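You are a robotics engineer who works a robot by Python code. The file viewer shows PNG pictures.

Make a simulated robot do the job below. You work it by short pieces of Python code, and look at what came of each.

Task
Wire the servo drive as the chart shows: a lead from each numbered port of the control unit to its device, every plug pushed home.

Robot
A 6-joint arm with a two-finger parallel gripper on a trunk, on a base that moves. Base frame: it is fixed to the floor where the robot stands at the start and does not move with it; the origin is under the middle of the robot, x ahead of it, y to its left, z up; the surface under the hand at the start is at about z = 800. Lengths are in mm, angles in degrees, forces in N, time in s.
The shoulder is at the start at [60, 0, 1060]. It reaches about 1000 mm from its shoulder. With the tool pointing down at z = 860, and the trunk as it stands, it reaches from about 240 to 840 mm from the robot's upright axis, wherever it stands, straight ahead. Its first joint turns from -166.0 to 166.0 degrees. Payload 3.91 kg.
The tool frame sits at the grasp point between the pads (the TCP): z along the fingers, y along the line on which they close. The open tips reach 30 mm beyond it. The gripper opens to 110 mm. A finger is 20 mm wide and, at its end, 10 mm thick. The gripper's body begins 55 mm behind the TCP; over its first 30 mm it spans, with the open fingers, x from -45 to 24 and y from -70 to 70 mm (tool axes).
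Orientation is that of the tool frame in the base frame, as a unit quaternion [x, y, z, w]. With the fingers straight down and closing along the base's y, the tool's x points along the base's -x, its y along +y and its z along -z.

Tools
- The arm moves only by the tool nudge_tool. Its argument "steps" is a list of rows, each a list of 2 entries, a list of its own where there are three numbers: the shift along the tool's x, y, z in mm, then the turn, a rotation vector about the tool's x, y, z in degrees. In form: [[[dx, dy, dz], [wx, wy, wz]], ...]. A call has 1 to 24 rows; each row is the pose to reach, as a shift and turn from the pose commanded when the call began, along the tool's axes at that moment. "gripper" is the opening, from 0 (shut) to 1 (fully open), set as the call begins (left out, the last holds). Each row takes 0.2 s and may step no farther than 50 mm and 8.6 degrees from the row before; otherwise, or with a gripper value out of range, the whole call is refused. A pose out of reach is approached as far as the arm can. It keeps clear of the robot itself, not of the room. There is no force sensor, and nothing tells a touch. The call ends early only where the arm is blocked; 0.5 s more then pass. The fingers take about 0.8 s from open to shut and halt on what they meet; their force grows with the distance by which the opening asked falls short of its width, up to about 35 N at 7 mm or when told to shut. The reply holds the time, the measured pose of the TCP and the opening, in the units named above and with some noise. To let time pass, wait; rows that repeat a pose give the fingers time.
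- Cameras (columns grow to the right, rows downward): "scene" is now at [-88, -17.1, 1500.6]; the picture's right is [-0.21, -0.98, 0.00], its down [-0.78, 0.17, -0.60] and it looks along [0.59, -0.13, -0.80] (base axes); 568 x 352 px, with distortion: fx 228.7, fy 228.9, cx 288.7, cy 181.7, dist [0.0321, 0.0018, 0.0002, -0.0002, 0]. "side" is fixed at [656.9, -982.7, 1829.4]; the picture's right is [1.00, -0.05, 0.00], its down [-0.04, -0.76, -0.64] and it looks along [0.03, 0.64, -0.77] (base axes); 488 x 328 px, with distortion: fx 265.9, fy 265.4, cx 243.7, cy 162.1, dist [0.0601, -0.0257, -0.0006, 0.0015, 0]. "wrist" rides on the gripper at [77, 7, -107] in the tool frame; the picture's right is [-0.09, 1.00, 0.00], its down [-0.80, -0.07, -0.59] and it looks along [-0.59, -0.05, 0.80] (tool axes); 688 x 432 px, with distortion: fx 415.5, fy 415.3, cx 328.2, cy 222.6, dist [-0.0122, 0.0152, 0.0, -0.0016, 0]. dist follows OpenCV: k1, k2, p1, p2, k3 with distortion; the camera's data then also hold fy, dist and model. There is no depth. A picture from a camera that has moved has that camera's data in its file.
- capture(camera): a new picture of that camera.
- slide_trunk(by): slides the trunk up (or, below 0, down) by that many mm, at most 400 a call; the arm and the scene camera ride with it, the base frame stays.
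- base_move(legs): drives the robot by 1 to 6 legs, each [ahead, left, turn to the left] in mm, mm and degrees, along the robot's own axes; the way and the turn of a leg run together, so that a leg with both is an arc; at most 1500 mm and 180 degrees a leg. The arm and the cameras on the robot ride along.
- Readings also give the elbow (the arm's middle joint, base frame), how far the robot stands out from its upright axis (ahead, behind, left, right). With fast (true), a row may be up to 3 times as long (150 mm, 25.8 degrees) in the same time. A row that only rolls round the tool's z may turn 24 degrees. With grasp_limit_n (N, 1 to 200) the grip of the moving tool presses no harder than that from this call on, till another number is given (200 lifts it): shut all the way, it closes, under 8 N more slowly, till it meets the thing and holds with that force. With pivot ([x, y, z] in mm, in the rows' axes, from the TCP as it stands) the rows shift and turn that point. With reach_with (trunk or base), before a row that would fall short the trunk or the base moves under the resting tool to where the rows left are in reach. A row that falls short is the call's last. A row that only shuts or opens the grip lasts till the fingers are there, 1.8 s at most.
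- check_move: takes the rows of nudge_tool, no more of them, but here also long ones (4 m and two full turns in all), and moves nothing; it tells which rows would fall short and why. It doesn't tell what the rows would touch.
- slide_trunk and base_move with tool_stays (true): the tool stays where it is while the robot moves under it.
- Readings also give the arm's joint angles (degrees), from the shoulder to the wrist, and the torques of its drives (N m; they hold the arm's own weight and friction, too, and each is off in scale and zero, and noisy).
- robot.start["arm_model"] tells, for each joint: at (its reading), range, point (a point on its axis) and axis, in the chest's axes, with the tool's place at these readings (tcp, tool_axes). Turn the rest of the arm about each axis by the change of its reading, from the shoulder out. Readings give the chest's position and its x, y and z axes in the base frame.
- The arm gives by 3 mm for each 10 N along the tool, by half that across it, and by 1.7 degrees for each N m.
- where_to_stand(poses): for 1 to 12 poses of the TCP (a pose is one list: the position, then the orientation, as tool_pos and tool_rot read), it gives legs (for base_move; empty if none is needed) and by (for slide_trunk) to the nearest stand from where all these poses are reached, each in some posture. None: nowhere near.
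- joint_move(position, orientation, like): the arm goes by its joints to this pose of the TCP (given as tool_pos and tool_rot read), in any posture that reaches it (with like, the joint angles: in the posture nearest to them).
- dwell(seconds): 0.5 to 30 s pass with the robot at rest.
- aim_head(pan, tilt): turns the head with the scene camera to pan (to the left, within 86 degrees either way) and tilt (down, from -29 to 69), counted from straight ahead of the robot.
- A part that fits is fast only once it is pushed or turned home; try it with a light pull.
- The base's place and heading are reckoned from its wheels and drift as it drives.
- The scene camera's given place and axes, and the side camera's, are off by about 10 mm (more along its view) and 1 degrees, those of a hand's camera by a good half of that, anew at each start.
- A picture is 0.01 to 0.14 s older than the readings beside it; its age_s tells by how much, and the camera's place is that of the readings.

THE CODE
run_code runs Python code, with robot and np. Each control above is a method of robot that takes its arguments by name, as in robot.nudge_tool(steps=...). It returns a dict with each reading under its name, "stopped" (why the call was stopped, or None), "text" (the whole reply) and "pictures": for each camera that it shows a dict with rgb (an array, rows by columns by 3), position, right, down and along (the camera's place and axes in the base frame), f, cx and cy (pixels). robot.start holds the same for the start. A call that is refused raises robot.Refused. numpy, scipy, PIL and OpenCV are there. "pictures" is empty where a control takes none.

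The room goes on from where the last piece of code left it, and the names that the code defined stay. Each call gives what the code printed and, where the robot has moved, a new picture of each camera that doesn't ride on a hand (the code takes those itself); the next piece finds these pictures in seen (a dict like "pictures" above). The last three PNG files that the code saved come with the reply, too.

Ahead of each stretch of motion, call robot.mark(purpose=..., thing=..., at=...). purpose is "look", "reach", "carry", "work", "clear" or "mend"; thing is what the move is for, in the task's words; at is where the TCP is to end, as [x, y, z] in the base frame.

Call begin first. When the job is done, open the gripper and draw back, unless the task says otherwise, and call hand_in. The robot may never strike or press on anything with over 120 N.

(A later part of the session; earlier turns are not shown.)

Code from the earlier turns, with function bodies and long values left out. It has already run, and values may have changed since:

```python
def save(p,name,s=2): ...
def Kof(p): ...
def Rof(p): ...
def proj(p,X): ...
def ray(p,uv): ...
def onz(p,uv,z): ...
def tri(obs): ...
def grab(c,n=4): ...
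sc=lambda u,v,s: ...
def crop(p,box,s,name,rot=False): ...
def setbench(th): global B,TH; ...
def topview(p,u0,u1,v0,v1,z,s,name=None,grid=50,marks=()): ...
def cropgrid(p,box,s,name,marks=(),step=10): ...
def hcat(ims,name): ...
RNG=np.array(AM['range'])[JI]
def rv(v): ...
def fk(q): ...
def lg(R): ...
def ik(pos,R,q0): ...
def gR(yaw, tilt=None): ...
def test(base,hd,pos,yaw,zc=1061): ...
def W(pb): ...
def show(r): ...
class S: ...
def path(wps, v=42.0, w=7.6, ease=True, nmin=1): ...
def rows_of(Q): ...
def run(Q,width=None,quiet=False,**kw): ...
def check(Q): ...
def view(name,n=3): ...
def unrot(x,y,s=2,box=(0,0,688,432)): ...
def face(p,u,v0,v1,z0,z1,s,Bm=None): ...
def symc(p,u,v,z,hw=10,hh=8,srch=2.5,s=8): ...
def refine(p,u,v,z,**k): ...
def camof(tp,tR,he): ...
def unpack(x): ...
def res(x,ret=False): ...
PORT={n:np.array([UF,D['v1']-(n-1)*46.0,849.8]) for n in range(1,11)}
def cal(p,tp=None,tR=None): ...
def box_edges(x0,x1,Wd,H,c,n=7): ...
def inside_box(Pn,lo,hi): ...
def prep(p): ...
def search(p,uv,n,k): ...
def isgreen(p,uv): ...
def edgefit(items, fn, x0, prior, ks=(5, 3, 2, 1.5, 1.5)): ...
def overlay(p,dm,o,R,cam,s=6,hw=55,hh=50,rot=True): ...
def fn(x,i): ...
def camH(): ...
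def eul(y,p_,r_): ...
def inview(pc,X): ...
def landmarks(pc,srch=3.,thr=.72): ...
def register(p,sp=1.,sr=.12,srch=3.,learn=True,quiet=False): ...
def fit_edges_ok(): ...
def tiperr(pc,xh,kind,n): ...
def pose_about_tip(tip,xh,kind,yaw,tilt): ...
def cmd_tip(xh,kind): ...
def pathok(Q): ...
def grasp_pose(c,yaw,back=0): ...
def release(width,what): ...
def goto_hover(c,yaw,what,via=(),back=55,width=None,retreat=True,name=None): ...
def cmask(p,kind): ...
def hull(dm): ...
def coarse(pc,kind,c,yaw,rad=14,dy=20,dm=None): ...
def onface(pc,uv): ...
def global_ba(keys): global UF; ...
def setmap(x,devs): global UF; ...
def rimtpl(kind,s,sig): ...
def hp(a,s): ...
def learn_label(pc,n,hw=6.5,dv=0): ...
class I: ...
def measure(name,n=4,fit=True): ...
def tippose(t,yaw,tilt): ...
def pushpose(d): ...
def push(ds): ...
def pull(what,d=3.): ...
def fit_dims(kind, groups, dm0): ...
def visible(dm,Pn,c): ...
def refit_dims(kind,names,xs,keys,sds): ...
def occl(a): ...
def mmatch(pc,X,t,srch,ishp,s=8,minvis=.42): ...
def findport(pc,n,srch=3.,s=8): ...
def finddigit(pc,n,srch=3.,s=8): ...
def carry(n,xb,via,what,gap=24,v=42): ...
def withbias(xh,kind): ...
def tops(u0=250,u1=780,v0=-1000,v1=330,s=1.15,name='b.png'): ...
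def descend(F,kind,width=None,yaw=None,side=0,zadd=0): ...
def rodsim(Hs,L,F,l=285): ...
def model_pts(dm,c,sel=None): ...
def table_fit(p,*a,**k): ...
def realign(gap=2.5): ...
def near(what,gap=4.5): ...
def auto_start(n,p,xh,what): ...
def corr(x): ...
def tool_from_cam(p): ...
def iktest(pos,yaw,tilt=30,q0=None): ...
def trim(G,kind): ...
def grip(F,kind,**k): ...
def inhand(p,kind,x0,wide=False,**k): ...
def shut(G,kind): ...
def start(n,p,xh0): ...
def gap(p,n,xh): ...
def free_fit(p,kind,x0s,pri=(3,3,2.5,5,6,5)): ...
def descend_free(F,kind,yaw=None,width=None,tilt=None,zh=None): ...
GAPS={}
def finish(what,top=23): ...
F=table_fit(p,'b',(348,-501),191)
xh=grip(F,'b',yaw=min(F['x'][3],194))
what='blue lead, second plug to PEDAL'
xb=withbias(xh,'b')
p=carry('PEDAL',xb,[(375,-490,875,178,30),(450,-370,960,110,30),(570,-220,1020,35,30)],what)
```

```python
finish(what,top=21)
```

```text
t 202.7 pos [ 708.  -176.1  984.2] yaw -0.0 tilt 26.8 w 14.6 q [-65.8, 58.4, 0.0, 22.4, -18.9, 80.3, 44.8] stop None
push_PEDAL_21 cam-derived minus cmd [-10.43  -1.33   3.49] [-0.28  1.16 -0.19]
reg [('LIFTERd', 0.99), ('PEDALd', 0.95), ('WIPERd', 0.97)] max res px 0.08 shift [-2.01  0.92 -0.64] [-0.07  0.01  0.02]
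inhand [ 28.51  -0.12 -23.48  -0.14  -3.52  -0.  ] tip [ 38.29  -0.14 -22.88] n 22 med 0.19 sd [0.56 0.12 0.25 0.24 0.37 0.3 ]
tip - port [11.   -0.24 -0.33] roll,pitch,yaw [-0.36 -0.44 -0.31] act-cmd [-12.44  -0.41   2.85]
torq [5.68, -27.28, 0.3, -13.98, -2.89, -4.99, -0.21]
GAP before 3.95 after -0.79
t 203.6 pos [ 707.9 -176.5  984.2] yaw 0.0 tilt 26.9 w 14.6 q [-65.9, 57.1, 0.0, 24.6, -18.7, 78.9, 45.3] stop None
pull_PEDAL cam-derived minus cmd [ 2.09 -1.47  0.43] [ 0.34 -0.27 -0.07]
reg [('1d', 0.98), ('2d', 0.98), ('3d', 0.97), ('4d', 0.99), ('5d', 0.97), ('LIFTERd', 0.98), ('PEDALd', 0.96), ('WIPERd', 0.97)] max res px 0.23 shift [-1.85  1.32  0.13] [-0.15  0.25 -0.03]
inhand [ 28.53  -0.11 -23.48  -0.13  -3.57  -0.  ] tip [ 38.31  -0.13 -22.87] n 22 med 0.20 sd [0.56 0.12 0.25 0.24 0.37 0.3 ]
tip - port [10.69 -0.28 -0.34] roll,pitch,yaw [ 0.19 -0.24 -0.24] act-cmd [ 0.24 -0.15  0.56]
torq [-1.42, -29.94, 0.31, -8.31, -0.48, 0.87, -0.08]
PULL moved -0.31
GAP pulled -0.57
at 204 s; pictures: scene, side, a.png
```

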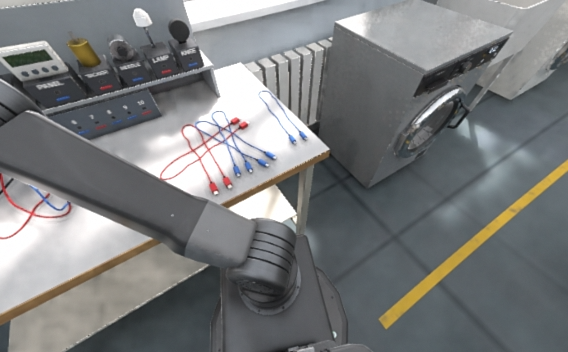

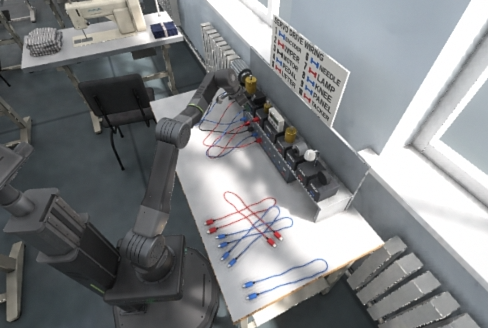

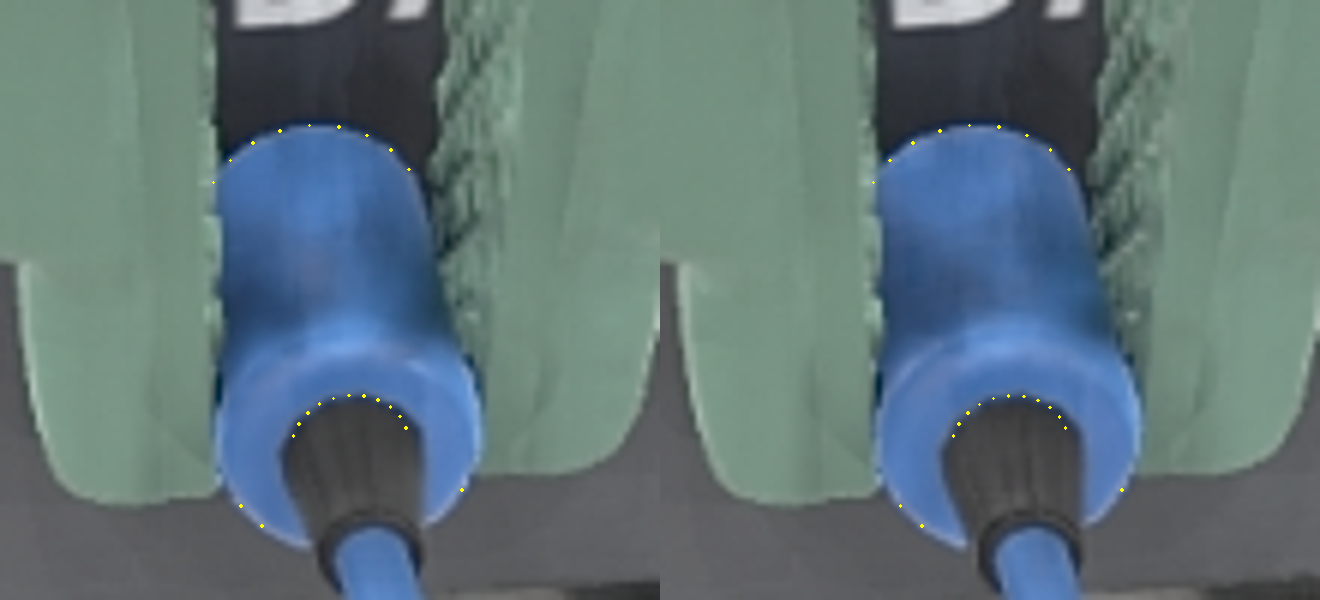

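```python
tops(v0=-1000,v1=-200,s=1.6)
for yaw in (174,168,-186,-180):
    h=grasp_pose((355,-689),yaw,55); g=grasp_pose((355,-689),yaw)
    print(yaw,h,g); 
    try: print(iktest(h,yaw,30),iktest(g,yaw,30))
    except Exception as e: print(e)
```

```text
174 [ 395.974 -693.307  880.181] [ 368.625 -690.432  832.55 ]
(array([ -19.977,   24.765,   94.837,    2.293,   90.347, -176.018]), np.float64(2.536897194503129e-13)) (array([ -20.295,   26.455,  102.412,    2.482,   81.08 , -176.141]), np.float64(1.2049914856971824e-13))
168 [ 395.3   -697.566  880.181] [ 368.401 -691.848  832.55 ]
(array([ -17.931,   24.785,   94.42 ,    4.259,   90.547, -172.555]), np.float64(2.520891123897088e-13)) (array([ -18.519,   26.456,  101.976,    4.604,   81.31 , -172.781]), np.float64(1.52979755907163e-13))
-186 [ 395.974 -693.307  880.181] [ 368.625 -690.432  832.55 ]
(array([-19.977,  24.765,  94.837,   2.293,  90.347, 183.982]), np.float64(1.5564127864681327e-13)) (array([-20.295,  26.455, 102.412,   2.482,  81.08 , 183.859]), np.float64(1.163271801114474e-13))
-180 [ 396.2   -689.     880.181] [ 368.7  -689.    832.55]
(array([-22.03 ,  24.627,  95.428,   0.322,  89.973, 180.547]), np.float64(1.1606695020707903e-13)) (array([-22.075,  26.362, 102.997,   0.349,  80.669, 180.53 ]), np.float64(3.4277183890072037e-13))
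at 204 s; pictures: b.png
```

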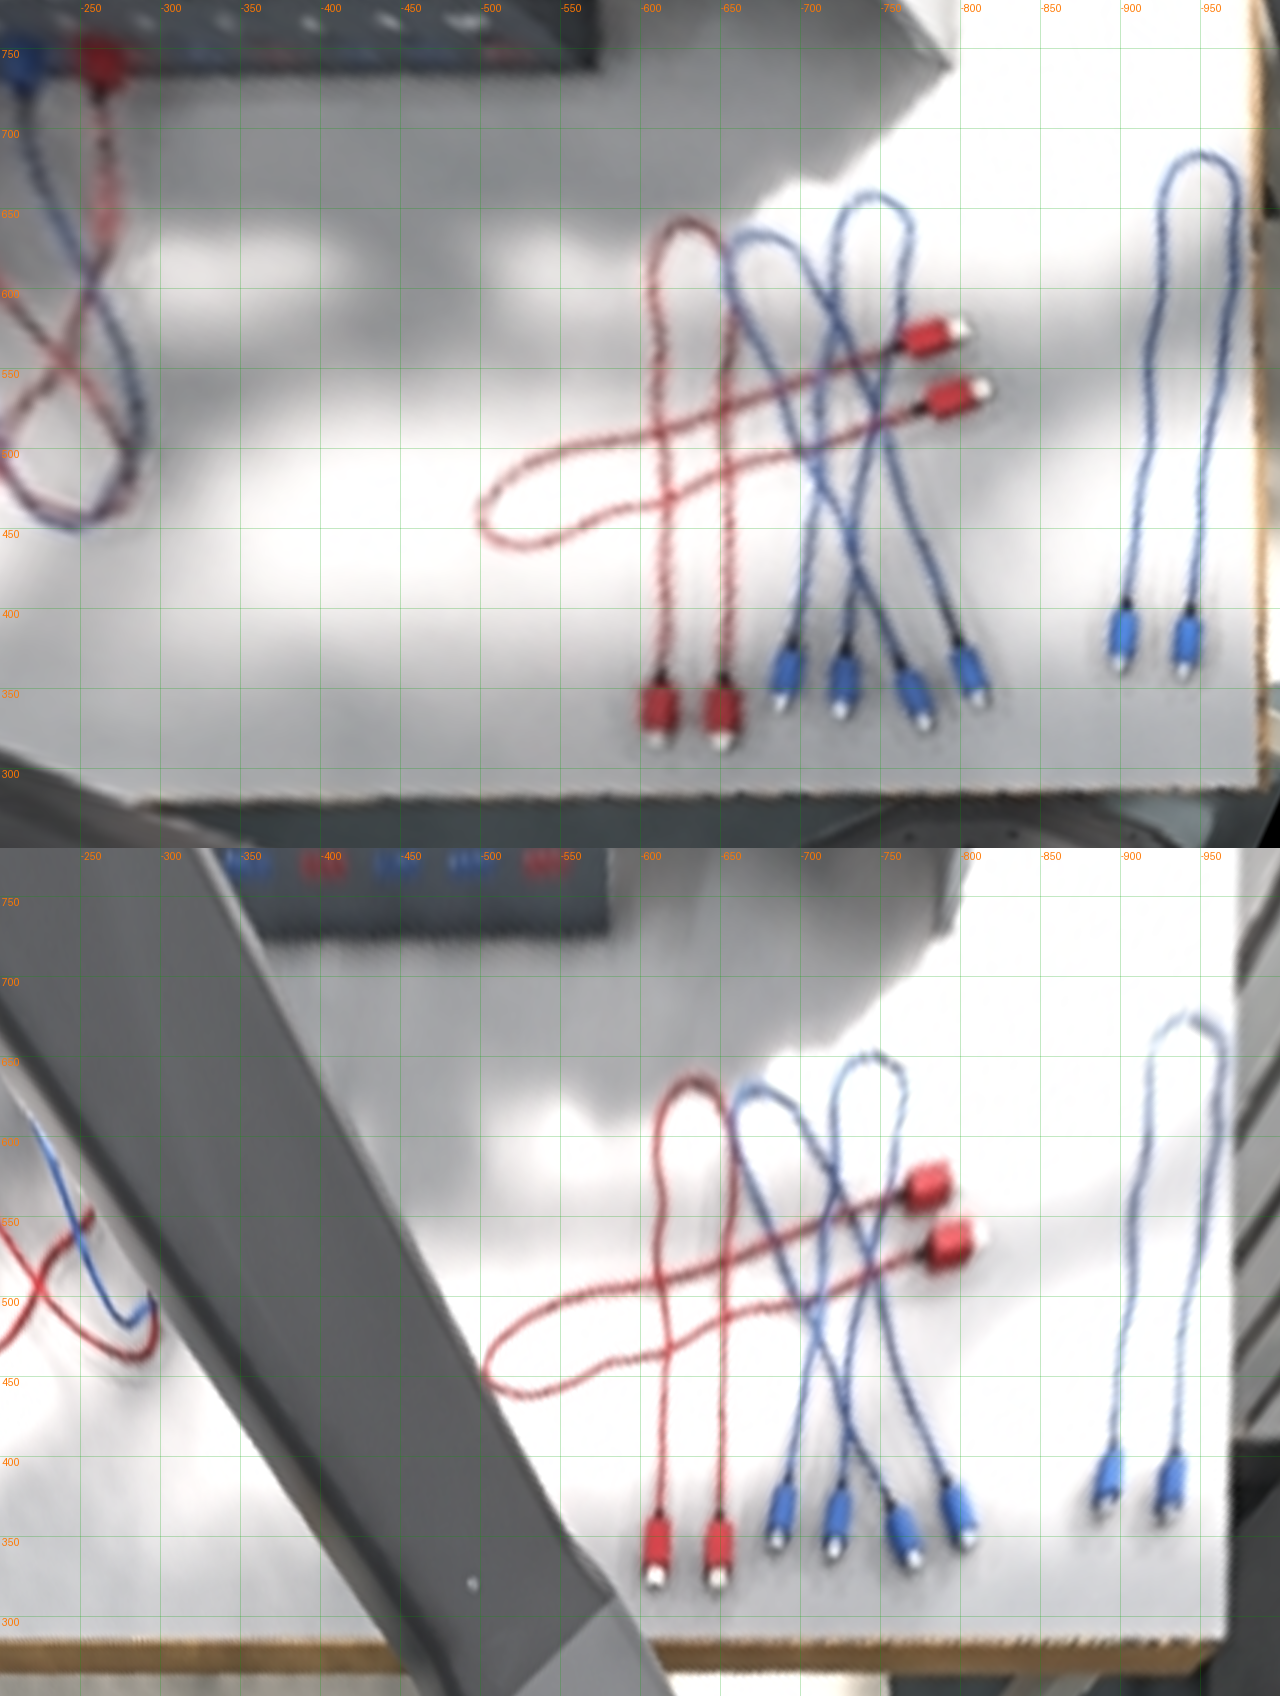

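```python
print(RNG, np.round(S.r['joint angles'],1))
PL={'R3l':((339,-609),178),'R3r':((338,-648),178),'B3l':((355,-689),174),'B3r':((352,-726),180),'B4l':((345,-770),205),'B4r':((362,-800),205),'B5l':((385,-898),177),'B5r':((380,-938),177)}
for k,(c,y) in PL.items():
    out=[]
    for sgn in (1,-1):
        for d in range(0,40):
            yy=(y-d) if sgn>0 else (y-360+d)
            q=np.array([-20,25,95,0,85,-150.*sgn]); q,e=iktest(grasp_pose(c,yy),yy,30,q)
            if abs(q[5])<170.4: out.append((d,np.round(q))); break
        else: out.append(None)
    print(k,out)
```

```text
[[-164.  164.]
 [ -84.  118.]
 [   2.  152.]
 [-164.  164.]
 [-115.  115.]
 [-172.  172.]] [-65.9  57.1   0.   24.6 -18.7  78.9  45.3]
R3l [(0, array([ -34.,   24.,  105.,    7.,   80., -169.])), None]
R3r [(6, array([ -26.,   24.,  105.,    6.,   80., -170.])), (31, array([-37.,  23., 110.,  -7.,  77., 170.]))]
B3l [(11, array([ -17.,   26.,  102.,    6.,   81., -170.])), (25, array([-28.,  25., 106.,  -6.,  78., 170.]))]
B3r [(24, array([ -10.,   27.,  101.,    6.,   82., -170.])), (11, array([-20.,  26., 105.,  -6.,  79., 170.]))]
B4l [None, (0, array([-17.,  25., 108., -15.,  74., 158.]))]
B4r [None, (0, array([-13.,  28., 104., -17.,  74., 155.]))]
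B5l [None, (0, array([  4.,  38.,  86., -11.,  84., 161.]))]
B5r [None, (0, array([  9.,  40.,  83., -13.,  85., 157.]))]
at 204 s; pictures: none, as the robot has not moved
```

```python
release(24,what)
what='blue lead, first plug to port 6'
p=goto_hover((355,-689),163,what,via=[(575,-290,1035,40,30),(450,-590,985,135,30)],width=24,name='hovB3l')
F=table_fit(p,'b',(355,-689),174); F['im'].save('a.png'); crop(p,(0,0,688,432),2,'b.png',True)
```

```text
rows 25 end q [ -16.   25.   94.    6.   91. -170.] margin [ 95.  63.  24. 134.  13.   2.] minJ5 57 OK
t 208.0 pos [ 515.8 -411.2 1025.4] yaw 82.7 tilt 30.0 w 23.5 q [-43.2, 17.2, 0.0, 74.7, 27.2, 74.2, -65.0] stop None
t 211.6 pos [ 393.4 -693.9  879.7] yaw 163.4 tilt 30.4 w 23.5 q [-16.4, 25.0, 0.0, 94.1, 6.1, 90.7, -169.7] stop None
hovB3l cam-derived minus cmd [-1.    0.23 -0.82] [0.26 0.33 0.15]
plug centre [ 357.4  -689.71  807.52  169.79    0.19    0.  ] n 50 med 0.17 sd [0.57 0.21 0.43 0.24 0.32 0.01]
at 212 s; pictures: scene, side, a.png, b.png
```

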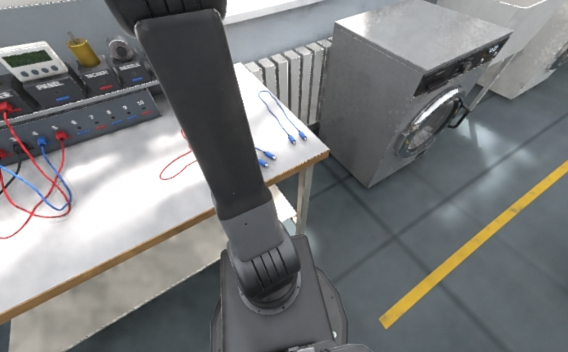

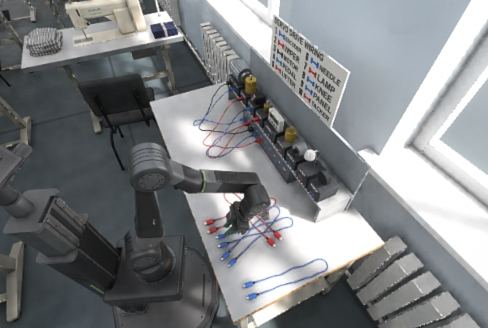

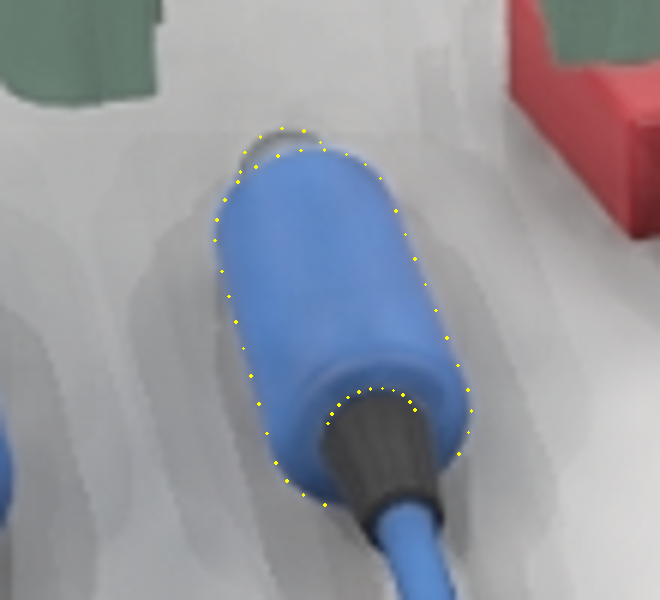

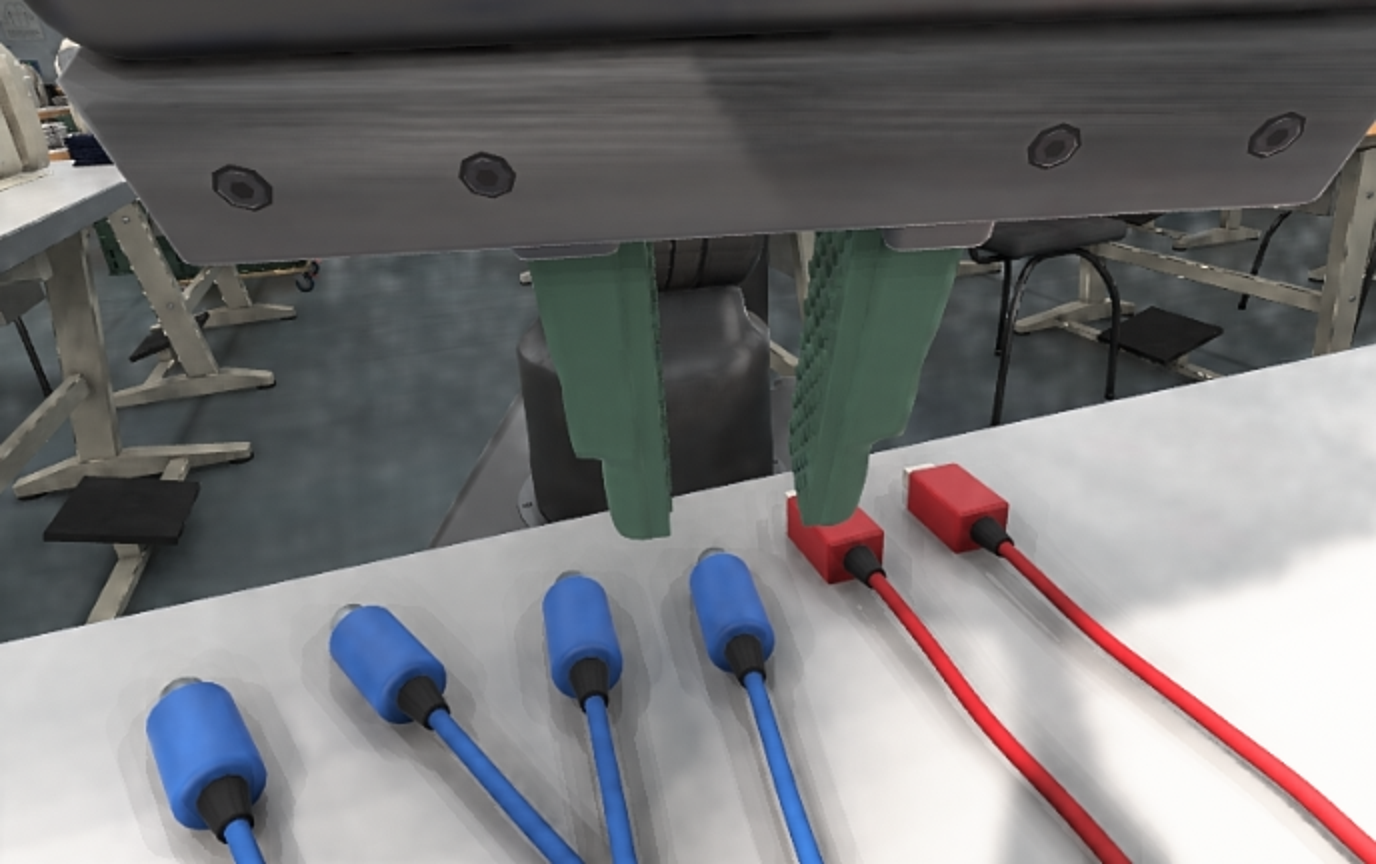

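```python
xh=grip(F,'b',yaw=162.8); print(xh)
```

```text
rows 4 end q [ -17.   27.  101.    6.   81. -170.] margin [147.  91.  51. 158.  26.   2.] minJ5 81 OK
t 212.9 pos [ 369.6 -687.5  832. ] yaw 163.4 tilt 30.4 w 23.5 q [-17.0, 27.0, 0.0, 101.1, 6.4, 81.7, -170.2] stop None
op100 cam-derived minus cmd [-1.7  -0.04 -0.74] [0.16 0.41 0.36]
plug centre [ 357.73 -689.47  807.32  169.53    0.01    0.  ] n 45 med 0.15 sd [0.54 0.21 0.3  0.23 0.26 0.01]
in hand (open) [ 26.09   0.78 -25.13   6.36   0.45   0.06]
t 213.6 pos [ 369.5 -687.1  832.5] yaw 162.9 tilt 30.5 w 14.6 q [-16.9, 26.9, 0.0, 101.1, 6.7, 81.8, -169.8] stop None
sh101 cam-derived minus cmd [-1.62  0.16 -0.05] [ 0.18  0.49 -0.18]
inhand [ 27.01  -0.08 -25.43   0.09  -0.04   0.  ] tip [ 36.81  -0.06 -25.43] n 22 med 0.23 sd [0.55 0.12 0.25 0.24 0.38 0.3 ]
[ 27.012  -0.079 -25.433   0.087  -0.044   0.   ]
at 214 s; pictures: scene, side, a.png
```

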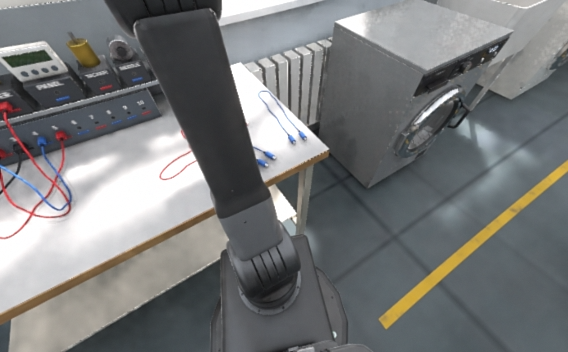

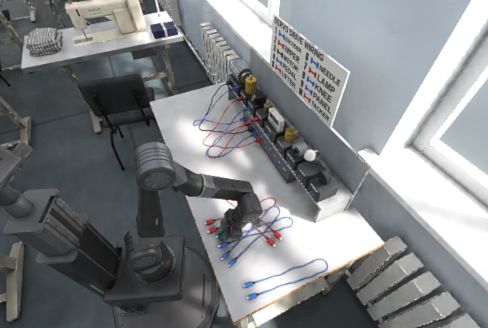

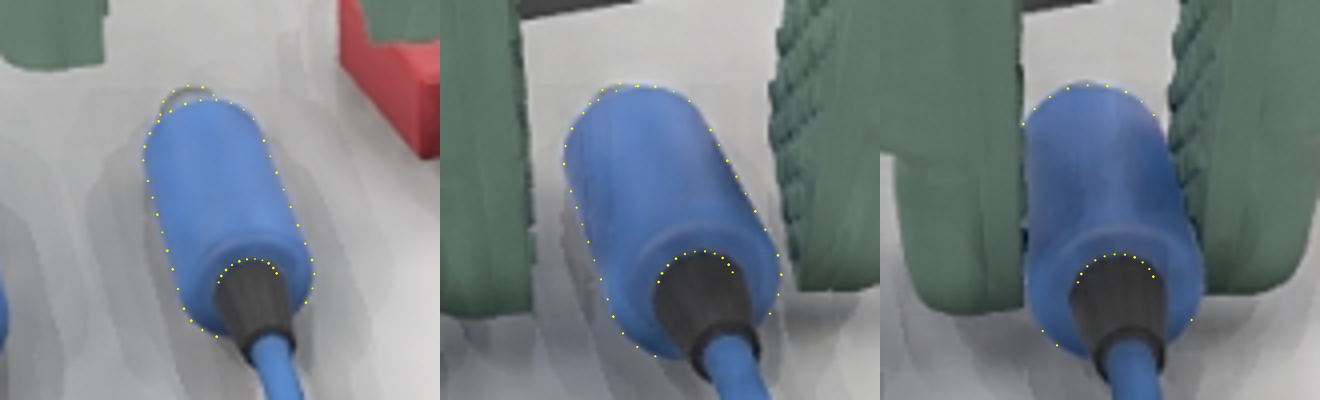

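```python
xb=withbias(xh,'b')
print(list(PORT.keys()))
n6=[k for k in PORT if str(k)=='6'][0]
p=carry(n6,xb,[(390,-680,875,156,30),(490,-550,910,90,30),(585,-405,900,24,30)],what)
auto_start(n6,p,xh,what)
```

```text
[1, 2, 3, 4, 5, 6, 7, 8, 9, 10, 'MOTOR', 'LIFTER', 'PEDAL', 'PANEL', 'NEEDLE', 'LAMP', 'ENCODER', 'WIPER', 'TACKER', 'KNEE']
rows 24 end q [-56.  41.  74. -25.  42.  51.] margin [106.  77.  53. 132.  25.   5.] minJ5 33 OK
t 219.7 pos [ 671.  -347.7  874.6] yaw 0.6 tilt 29.5 w 14.7 q [-56.2, 40.9, 0.0, 74.0, -24.2, 42.5, 49.2] stop None
pre_6 cam-derived minus cmd [-1.37 -0.58 -0.08] [0.14 0.54 0.38]
reg [('3d', 0.98), ('4d', 0.99), ('5d', 0.99), ('6', 0.93), ('6d', 0.99), ('7', 0.9), ('8', 0.94), ('8d', 1.0), ('9', 0.91), ('9d', 0.97)] max res px 0.21 shift [-0.53  0.3   0.63] [-0.09 -0.01 -0.04]
inhand [ 26.57  -0.34 -25.54   0.05   0.13  -0.  ] tip [ 36.37  -0.33 -25.56] n 22 med 0.27 sd [0.56 0.12 0.26 0.24 0.37 0.3 ]
tip - port [-26.58   0.7    0.08] roll,pitch,yaw [0.05 0.67 0.34] act-cmd [-1.9  -0.28  0.56]
t 220.8 pos [ 693.9 -347.8  874.3] yaw 0.1 tilt 30.3 w 14.7 q [-55.2, 43.2, 0.0, 70.5, -24.6, 43.0, 48.7] stop None
near_6 cam-derived minus cmd [-0.76  0.23 -0.25] [-0.04  0.34 -0.03]
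reg [('3d', 0.99), ('4d', 0.99), ('5d', 0.99), ('6d', 0.98), ('7', 0.95), ('7d', 0.99), ('8', 0.93), ('8d', 0.99), ('9', 0.9), ('9d', 0.97)] max res px 0.18 shift [-0.77  0.24 -0.38] [-0.07  0.01  0.02]
inhand [ 26.56  -0.03 -25.18   0.1   -0.74  -0.  ] tip [ 36.36  -0.01 -25.06] n 21 med 0.30 sd [0.57 0.12 0.26 0.25 0.41 0.3 ]
tip - port [-3.97  0.25 -0.62] roll,pitch,yaw [-0.11 -0.19 -0.19] act-cmd [-1.53  0.46 -0.64]
torq [-0.61, -25.1, 0.27, -8.35, -1.18, -0.46, -0.01]
tip - port [-3.98  0.55 -0.11] roll,pitch,yaw [-0.11 -1.05 -0.19] act-cmd [-1.53  0.46 -0.64]
t 222.1 pos [ 703.1 -349.3  875. ] yaw 0.1 tilt 29.7 w 14.6 q [-54.5, 44.6, 0.0, 67.5, -22.7, 44.7, 46.3] stop None
push_6_11 cam-derived minus cmd [-5.47 -1.28  1.03] [-0.04  0.64 -0.01]
reg [('4d', 0.99), ('5d', 0.98), ('6d', 0.97), ('7', 0.95), ('7d', 0.99), ('8', 0.93), ('8d', 0.99), ('9', 0.92)] max res px 0.16 shift [-0.57  1.12 -0.86] [-0.01  0.01 -0.03]
inhand [ 26.28   0.04 -25.12   0.13  -0.57  -0.  ] tip [ 36.08   0.06 -25.03] n 21 med 0.19 sd [0.57 0.12 0.26 0.24 0.38 0.3 ]
tip - port [ 6.35 -0.43 -0.35] roll,pitch,yaw [-0.05 -0.42 -0.2 ] act-cmd [-6.04 -0.16  0.18]
torq [1.09, -22.81, 0.37, -10.74, -1.44, -1.59, -0.11]
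at 222 s; pictures: scene, side, b.png, a.png
```

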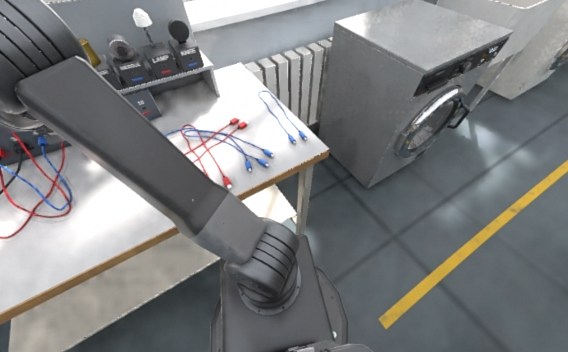

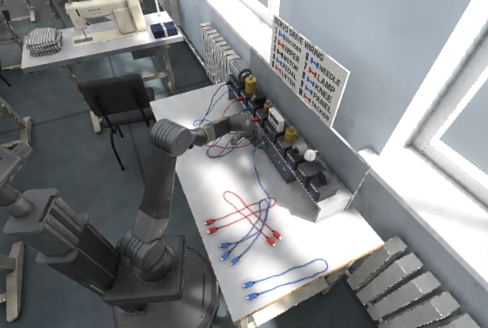

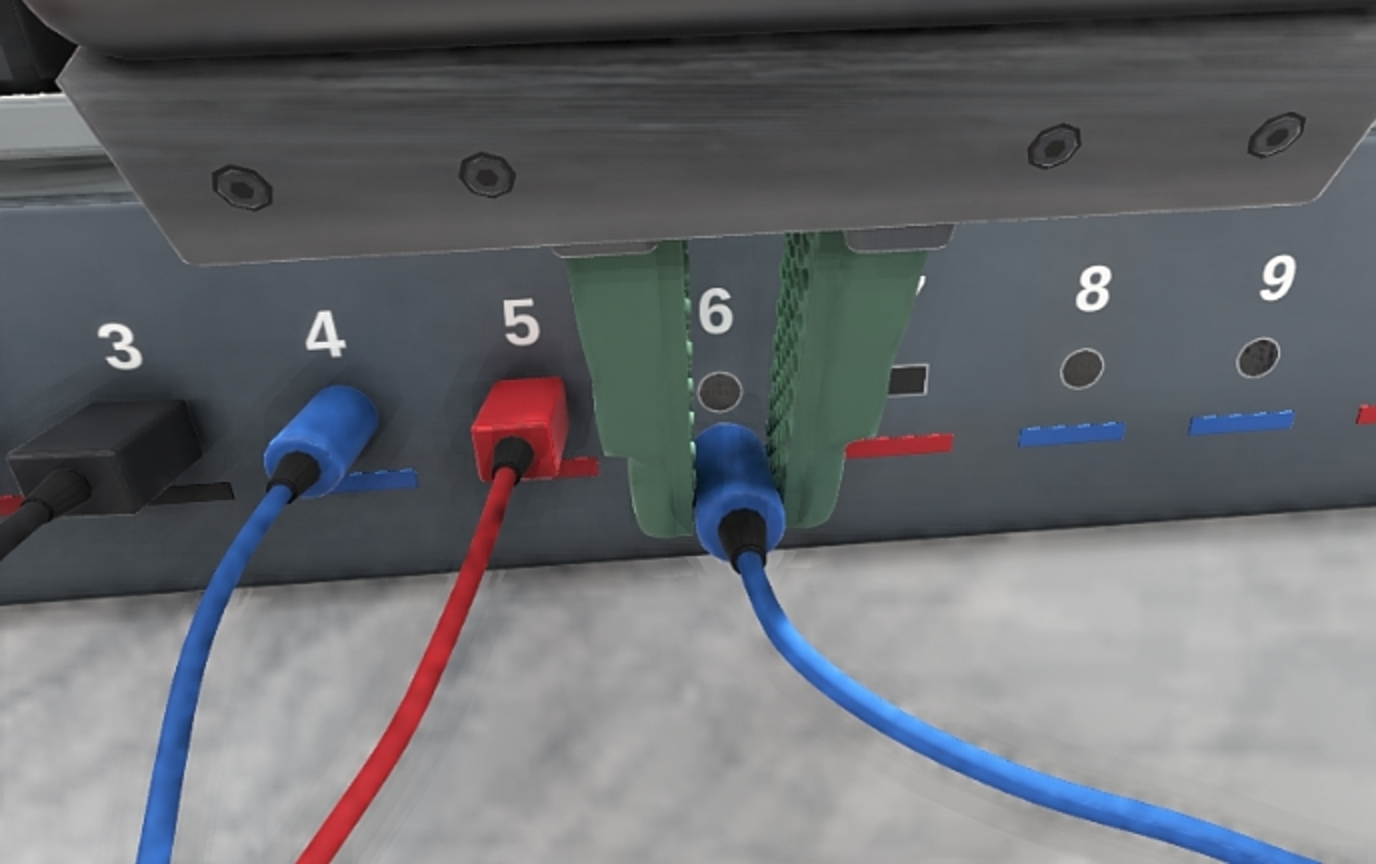

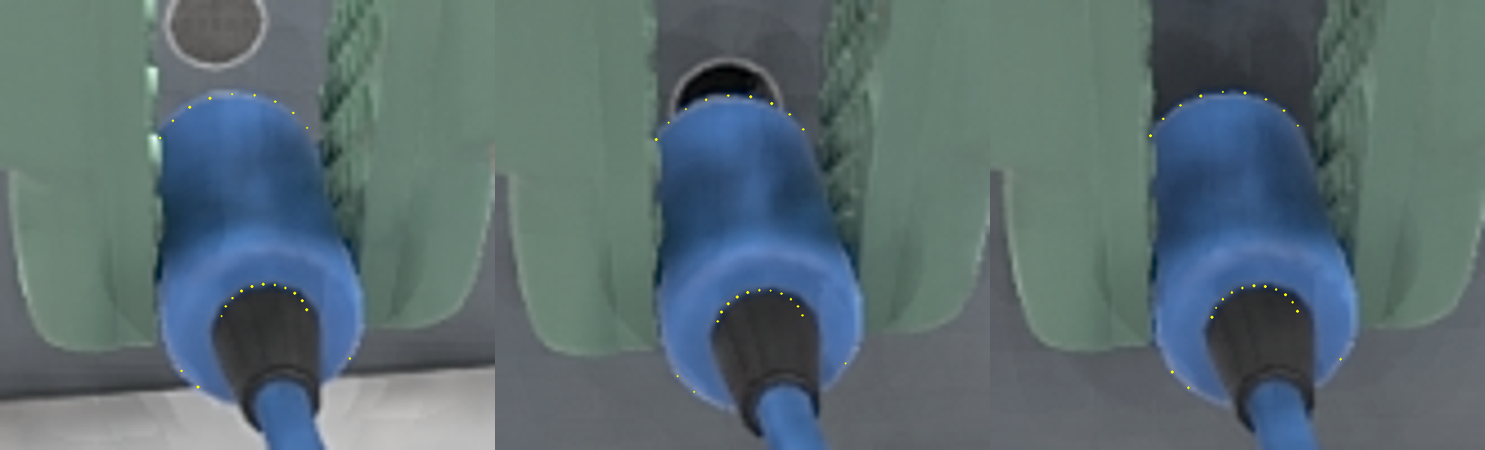

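```python
finish(what,top=21); tops(v0=-1000,v1=-200,s=1.6)
```

```text
t 223.0 pos [ 709.2 -348.4  874.4] yaw -0.2 tilt 29.7 w 14.6 q [-54.2, 45.4, 0.0, 66.1, -22.5, 45.4, 45.9] stop None
push_6_21 cam-derived minus cmd [-9.14 -0.48  2.1 ] [-0.18  1.38 -0.2 ]
reg [('4d', 0.99), ('5d', 0.98), ('6d', 0.96), ('7', 0.94), ('7d', 0.98), ('8', 0.91), ('8d', 0.99)] max res px 0.19 shift [-1.3   0.49 -0.66] [-0.05  0.01 -0.04]
inhand [ 26.19  -0.03 -25.14   0.09  -0.4   -0.  ] tip [ 35.99  -0.02 -25.07] n 22 med 0.24 sd [0.57 0.11 0.26 0.24 0.36 0.3 ]
tip - port [11.63 -0.3  -0.42] roll,pitch,yaw [-0.24 -0.34 -0.41] act-cmd [-10.44   0.01   1.44]
torq [4.41, -23.54, 0.31, -14.93, -2.89, -3.42, -0.11]
GAP before 4.20 after -0.97
t 223.9 pos [ 708.9 -348.7  874.3] yaw 0.1 tilt 30.0 w 14.6 q [-54.3, 44.7, 0.0, 67.3, -22.7, 44.3, 46.2] stop None
pull_6 cam-derived minus cmd [ 1.98 -0.43 -0.31] [ 0.22 -0.36  0.02]
reg [('4d', 0.99), ('5d', 0.99), ('6d', 0.97), ('7', 0.95), ('7d', 0.98), ('8', 0.93), ('8d', 0.99)] max res px 0.20 shift [-0.37  0.79 -0.71] [-0.04  0.01 -0.07]
inhand [ 26.25   0.04 -25.12   0.08  -0.52  -0.  ] tip [ 36.05   0.06 -25.03] n 21 med 0.22 sd [0.57 0.12 0.26 0.24 0.37 0.3 ]
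tip - port [11.57 -0.31 -0.35] roll,pitch,yaw [ 0.19 -0.7  -0.22] act-cmd [ 1.61  0.35 -1.02]
torq [-0.09, -24.93, 0.31, -5.09, -0.37, 1.38, -0.07]
PULL moved -0.05
GAP pulled -0.94
at 224 s; pictures: scene, side, a.png, b.png
```

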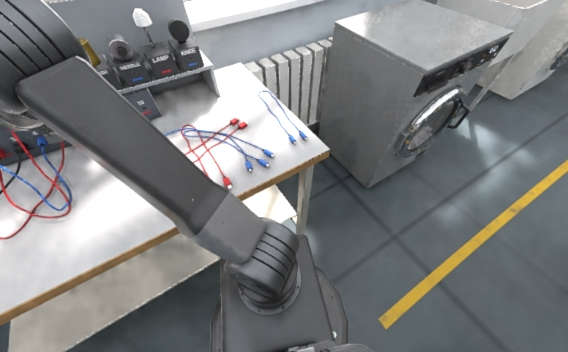

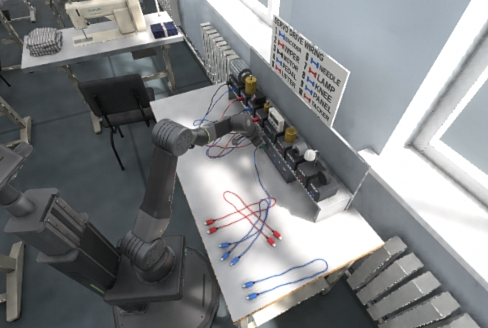

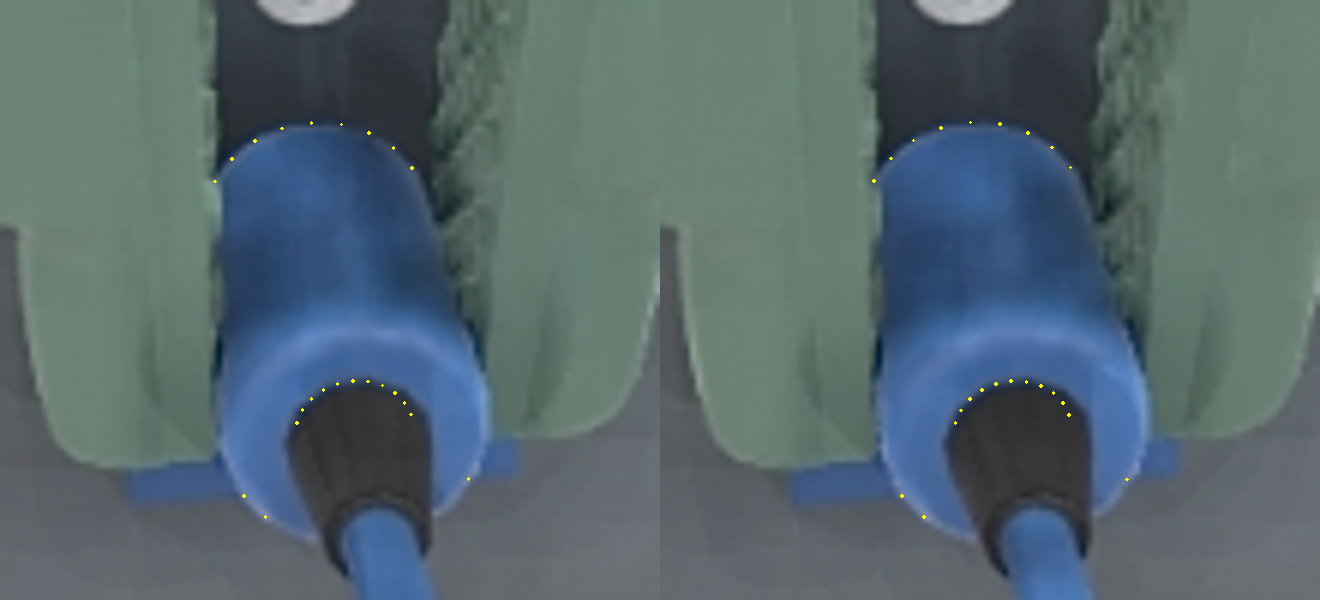

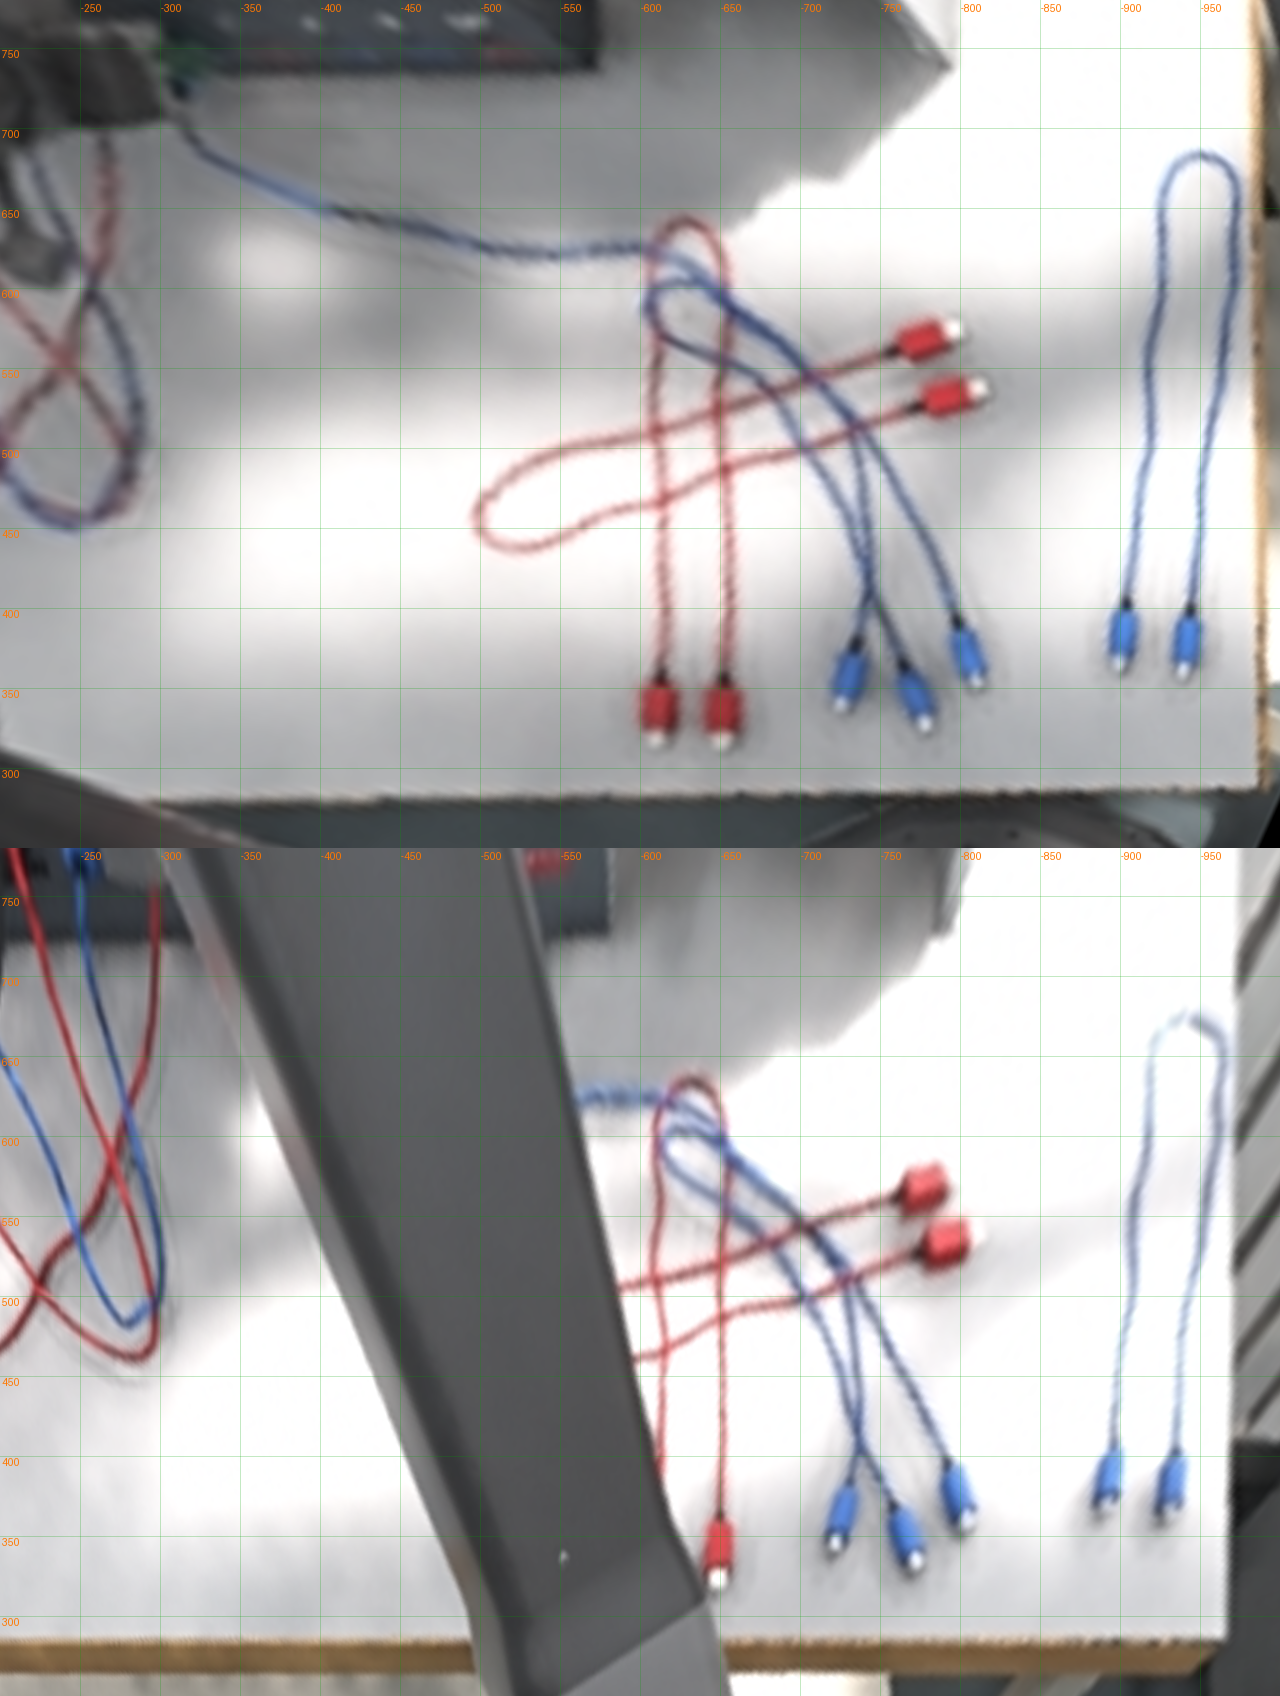

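```python
release(23,what)
what='red lead, first plug to port 10'
p=goto_hover((567,-780),-71,what,via=[(620,-470,945,-22,30),(570,-660,925,-62,30)],width=30,name='hovR2f')
F=table_fit(p,'r',(567,-780),-71); F['im'].save('a.png'); crop(p,(0,0,688,432),2,'b.png',True)
```

```text
rows 14 end q [-26.  27.  98. -37.  53.  98.] margin [108.  75.  54. 127.  55.  74.] minJ5 46 OK
t 228.0 pos [ 552.5 -735.7  879.8] yaw -70.9 tilt 29.6 w 30.6 q [-25.8, 27.3, 0.0, 98.0, -36.9, 53.1, 97.5] stop None
hovR2f cam-derived minus cmd [-2.17 -2.74 -0.58] [0.21 0.43 0.01]
plug centre [ 564.91 -781.41  806.62  -70.22    3.01    0.45] n 57 med 0.18 sd [0.17 0.62 0.46 0.23 0.29 0.47]
at 228 s; pictures: scene, side, a.png, b.png
```

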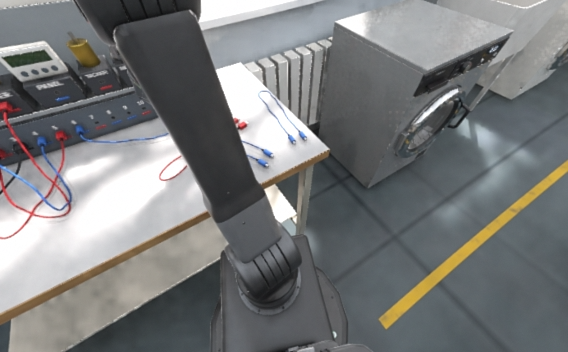

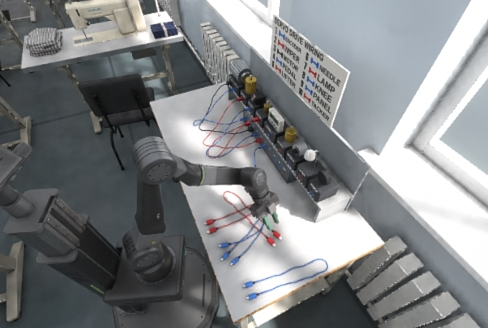

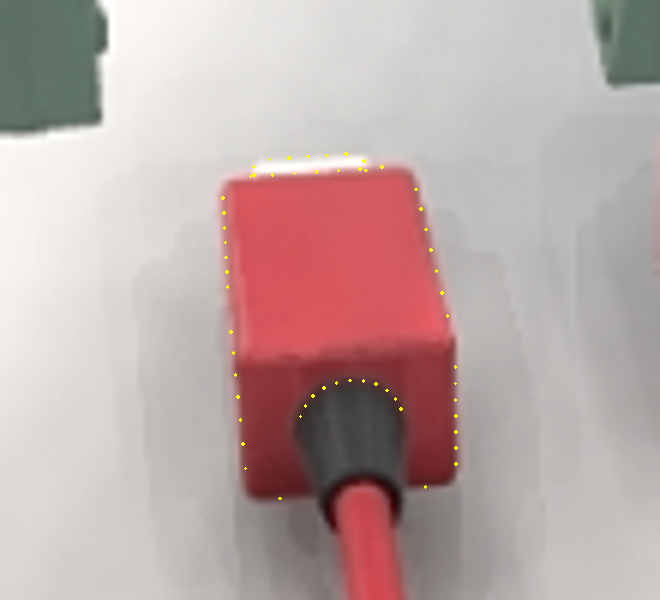

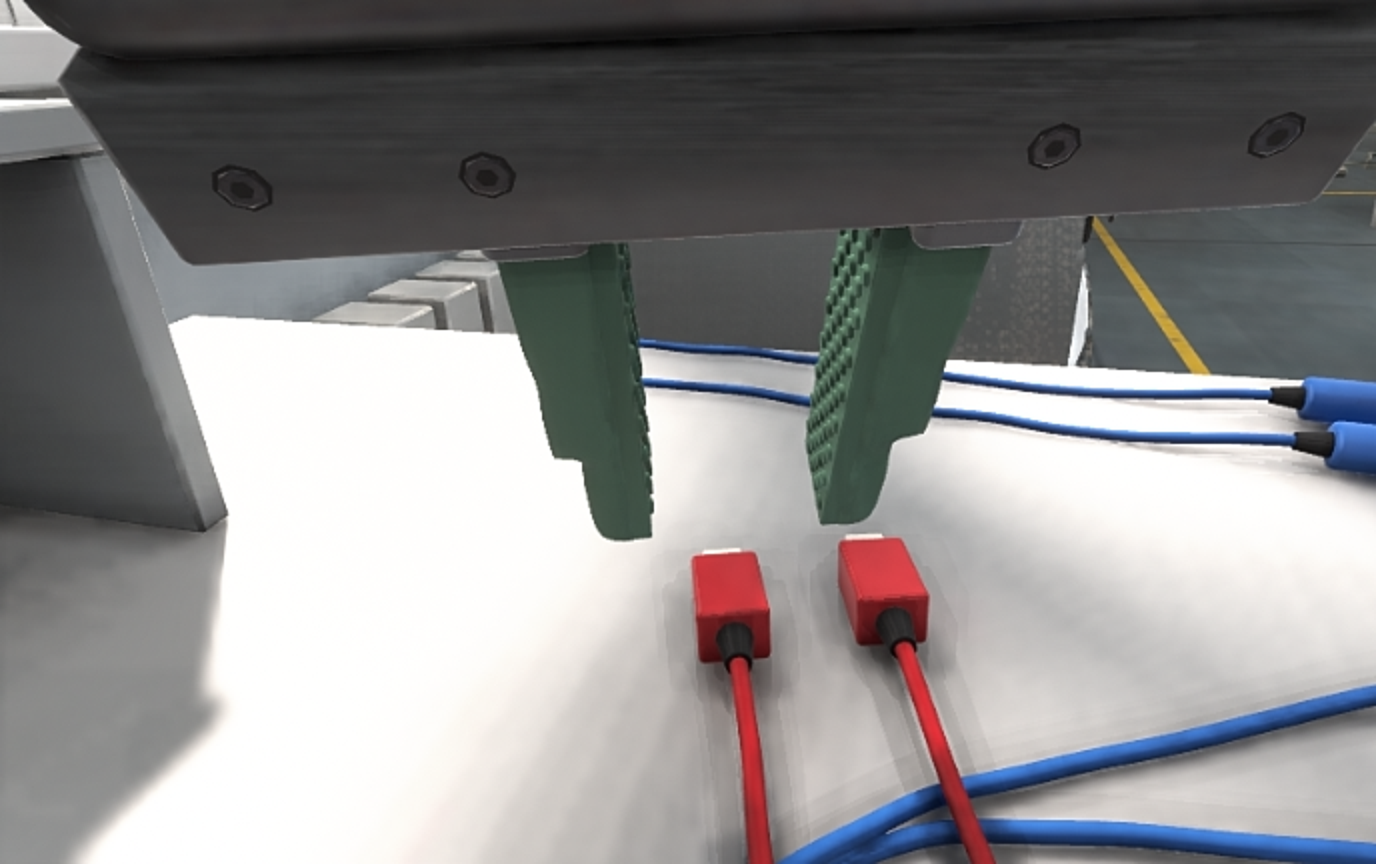

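```python
xh=grip(F,'r',width=26); print(xh)
```

```text
rows 4 end q [-22.  33. 100. -42.  45. 101.] margin [138.  85.  52. 122.  64.  71.] minJ5 45 OK
t 229.3 pos [ 561.2 -760.7  831.9] yaw -70.0 tilt 29.8 w 25.5 q [-22.2, 32.5, 0.0, 100.2, -41.7, 45.2, 100.4] stop None
op108 cam-derived minus cmd [-2.26 -0.93 -1.11] [0.09 0.46 0.05]
plug centre [ 565.1  -781.12  807.04  -69.97    2.98    0.74] n 52 med 0.19 sd [0.19 0.66 0.36 0.25 0.23 0.44]
in hand (open) [ 28.04   0.14 -25.62   0.19   2.73   1.14]
t 230.1 pos [ 560.8 -759.8  831.5] yaw -69.9 tilt 29.8 w 16.0 q [-22.3, 32.5, 0.0, 100.2, -41.6, 45.3, 100.3] stop None
sh109 cam-derived minus cmd [-2.15 -0.09 -0.82] [-0.1   0.49  0.13]
inhand [ 27.82  -0.22 -25.54   0.02   3.41  -0.04] tip [ 37.5   -0.21 -26.11] n 21 med 0.14 sd [0.56 0.17 0.26 0.29 0.28 0.29]
[ 27.822  -0.217 -25.537   0.023   3.412  -0.037]
at 230 s; pictures: scene, side, a.png
```

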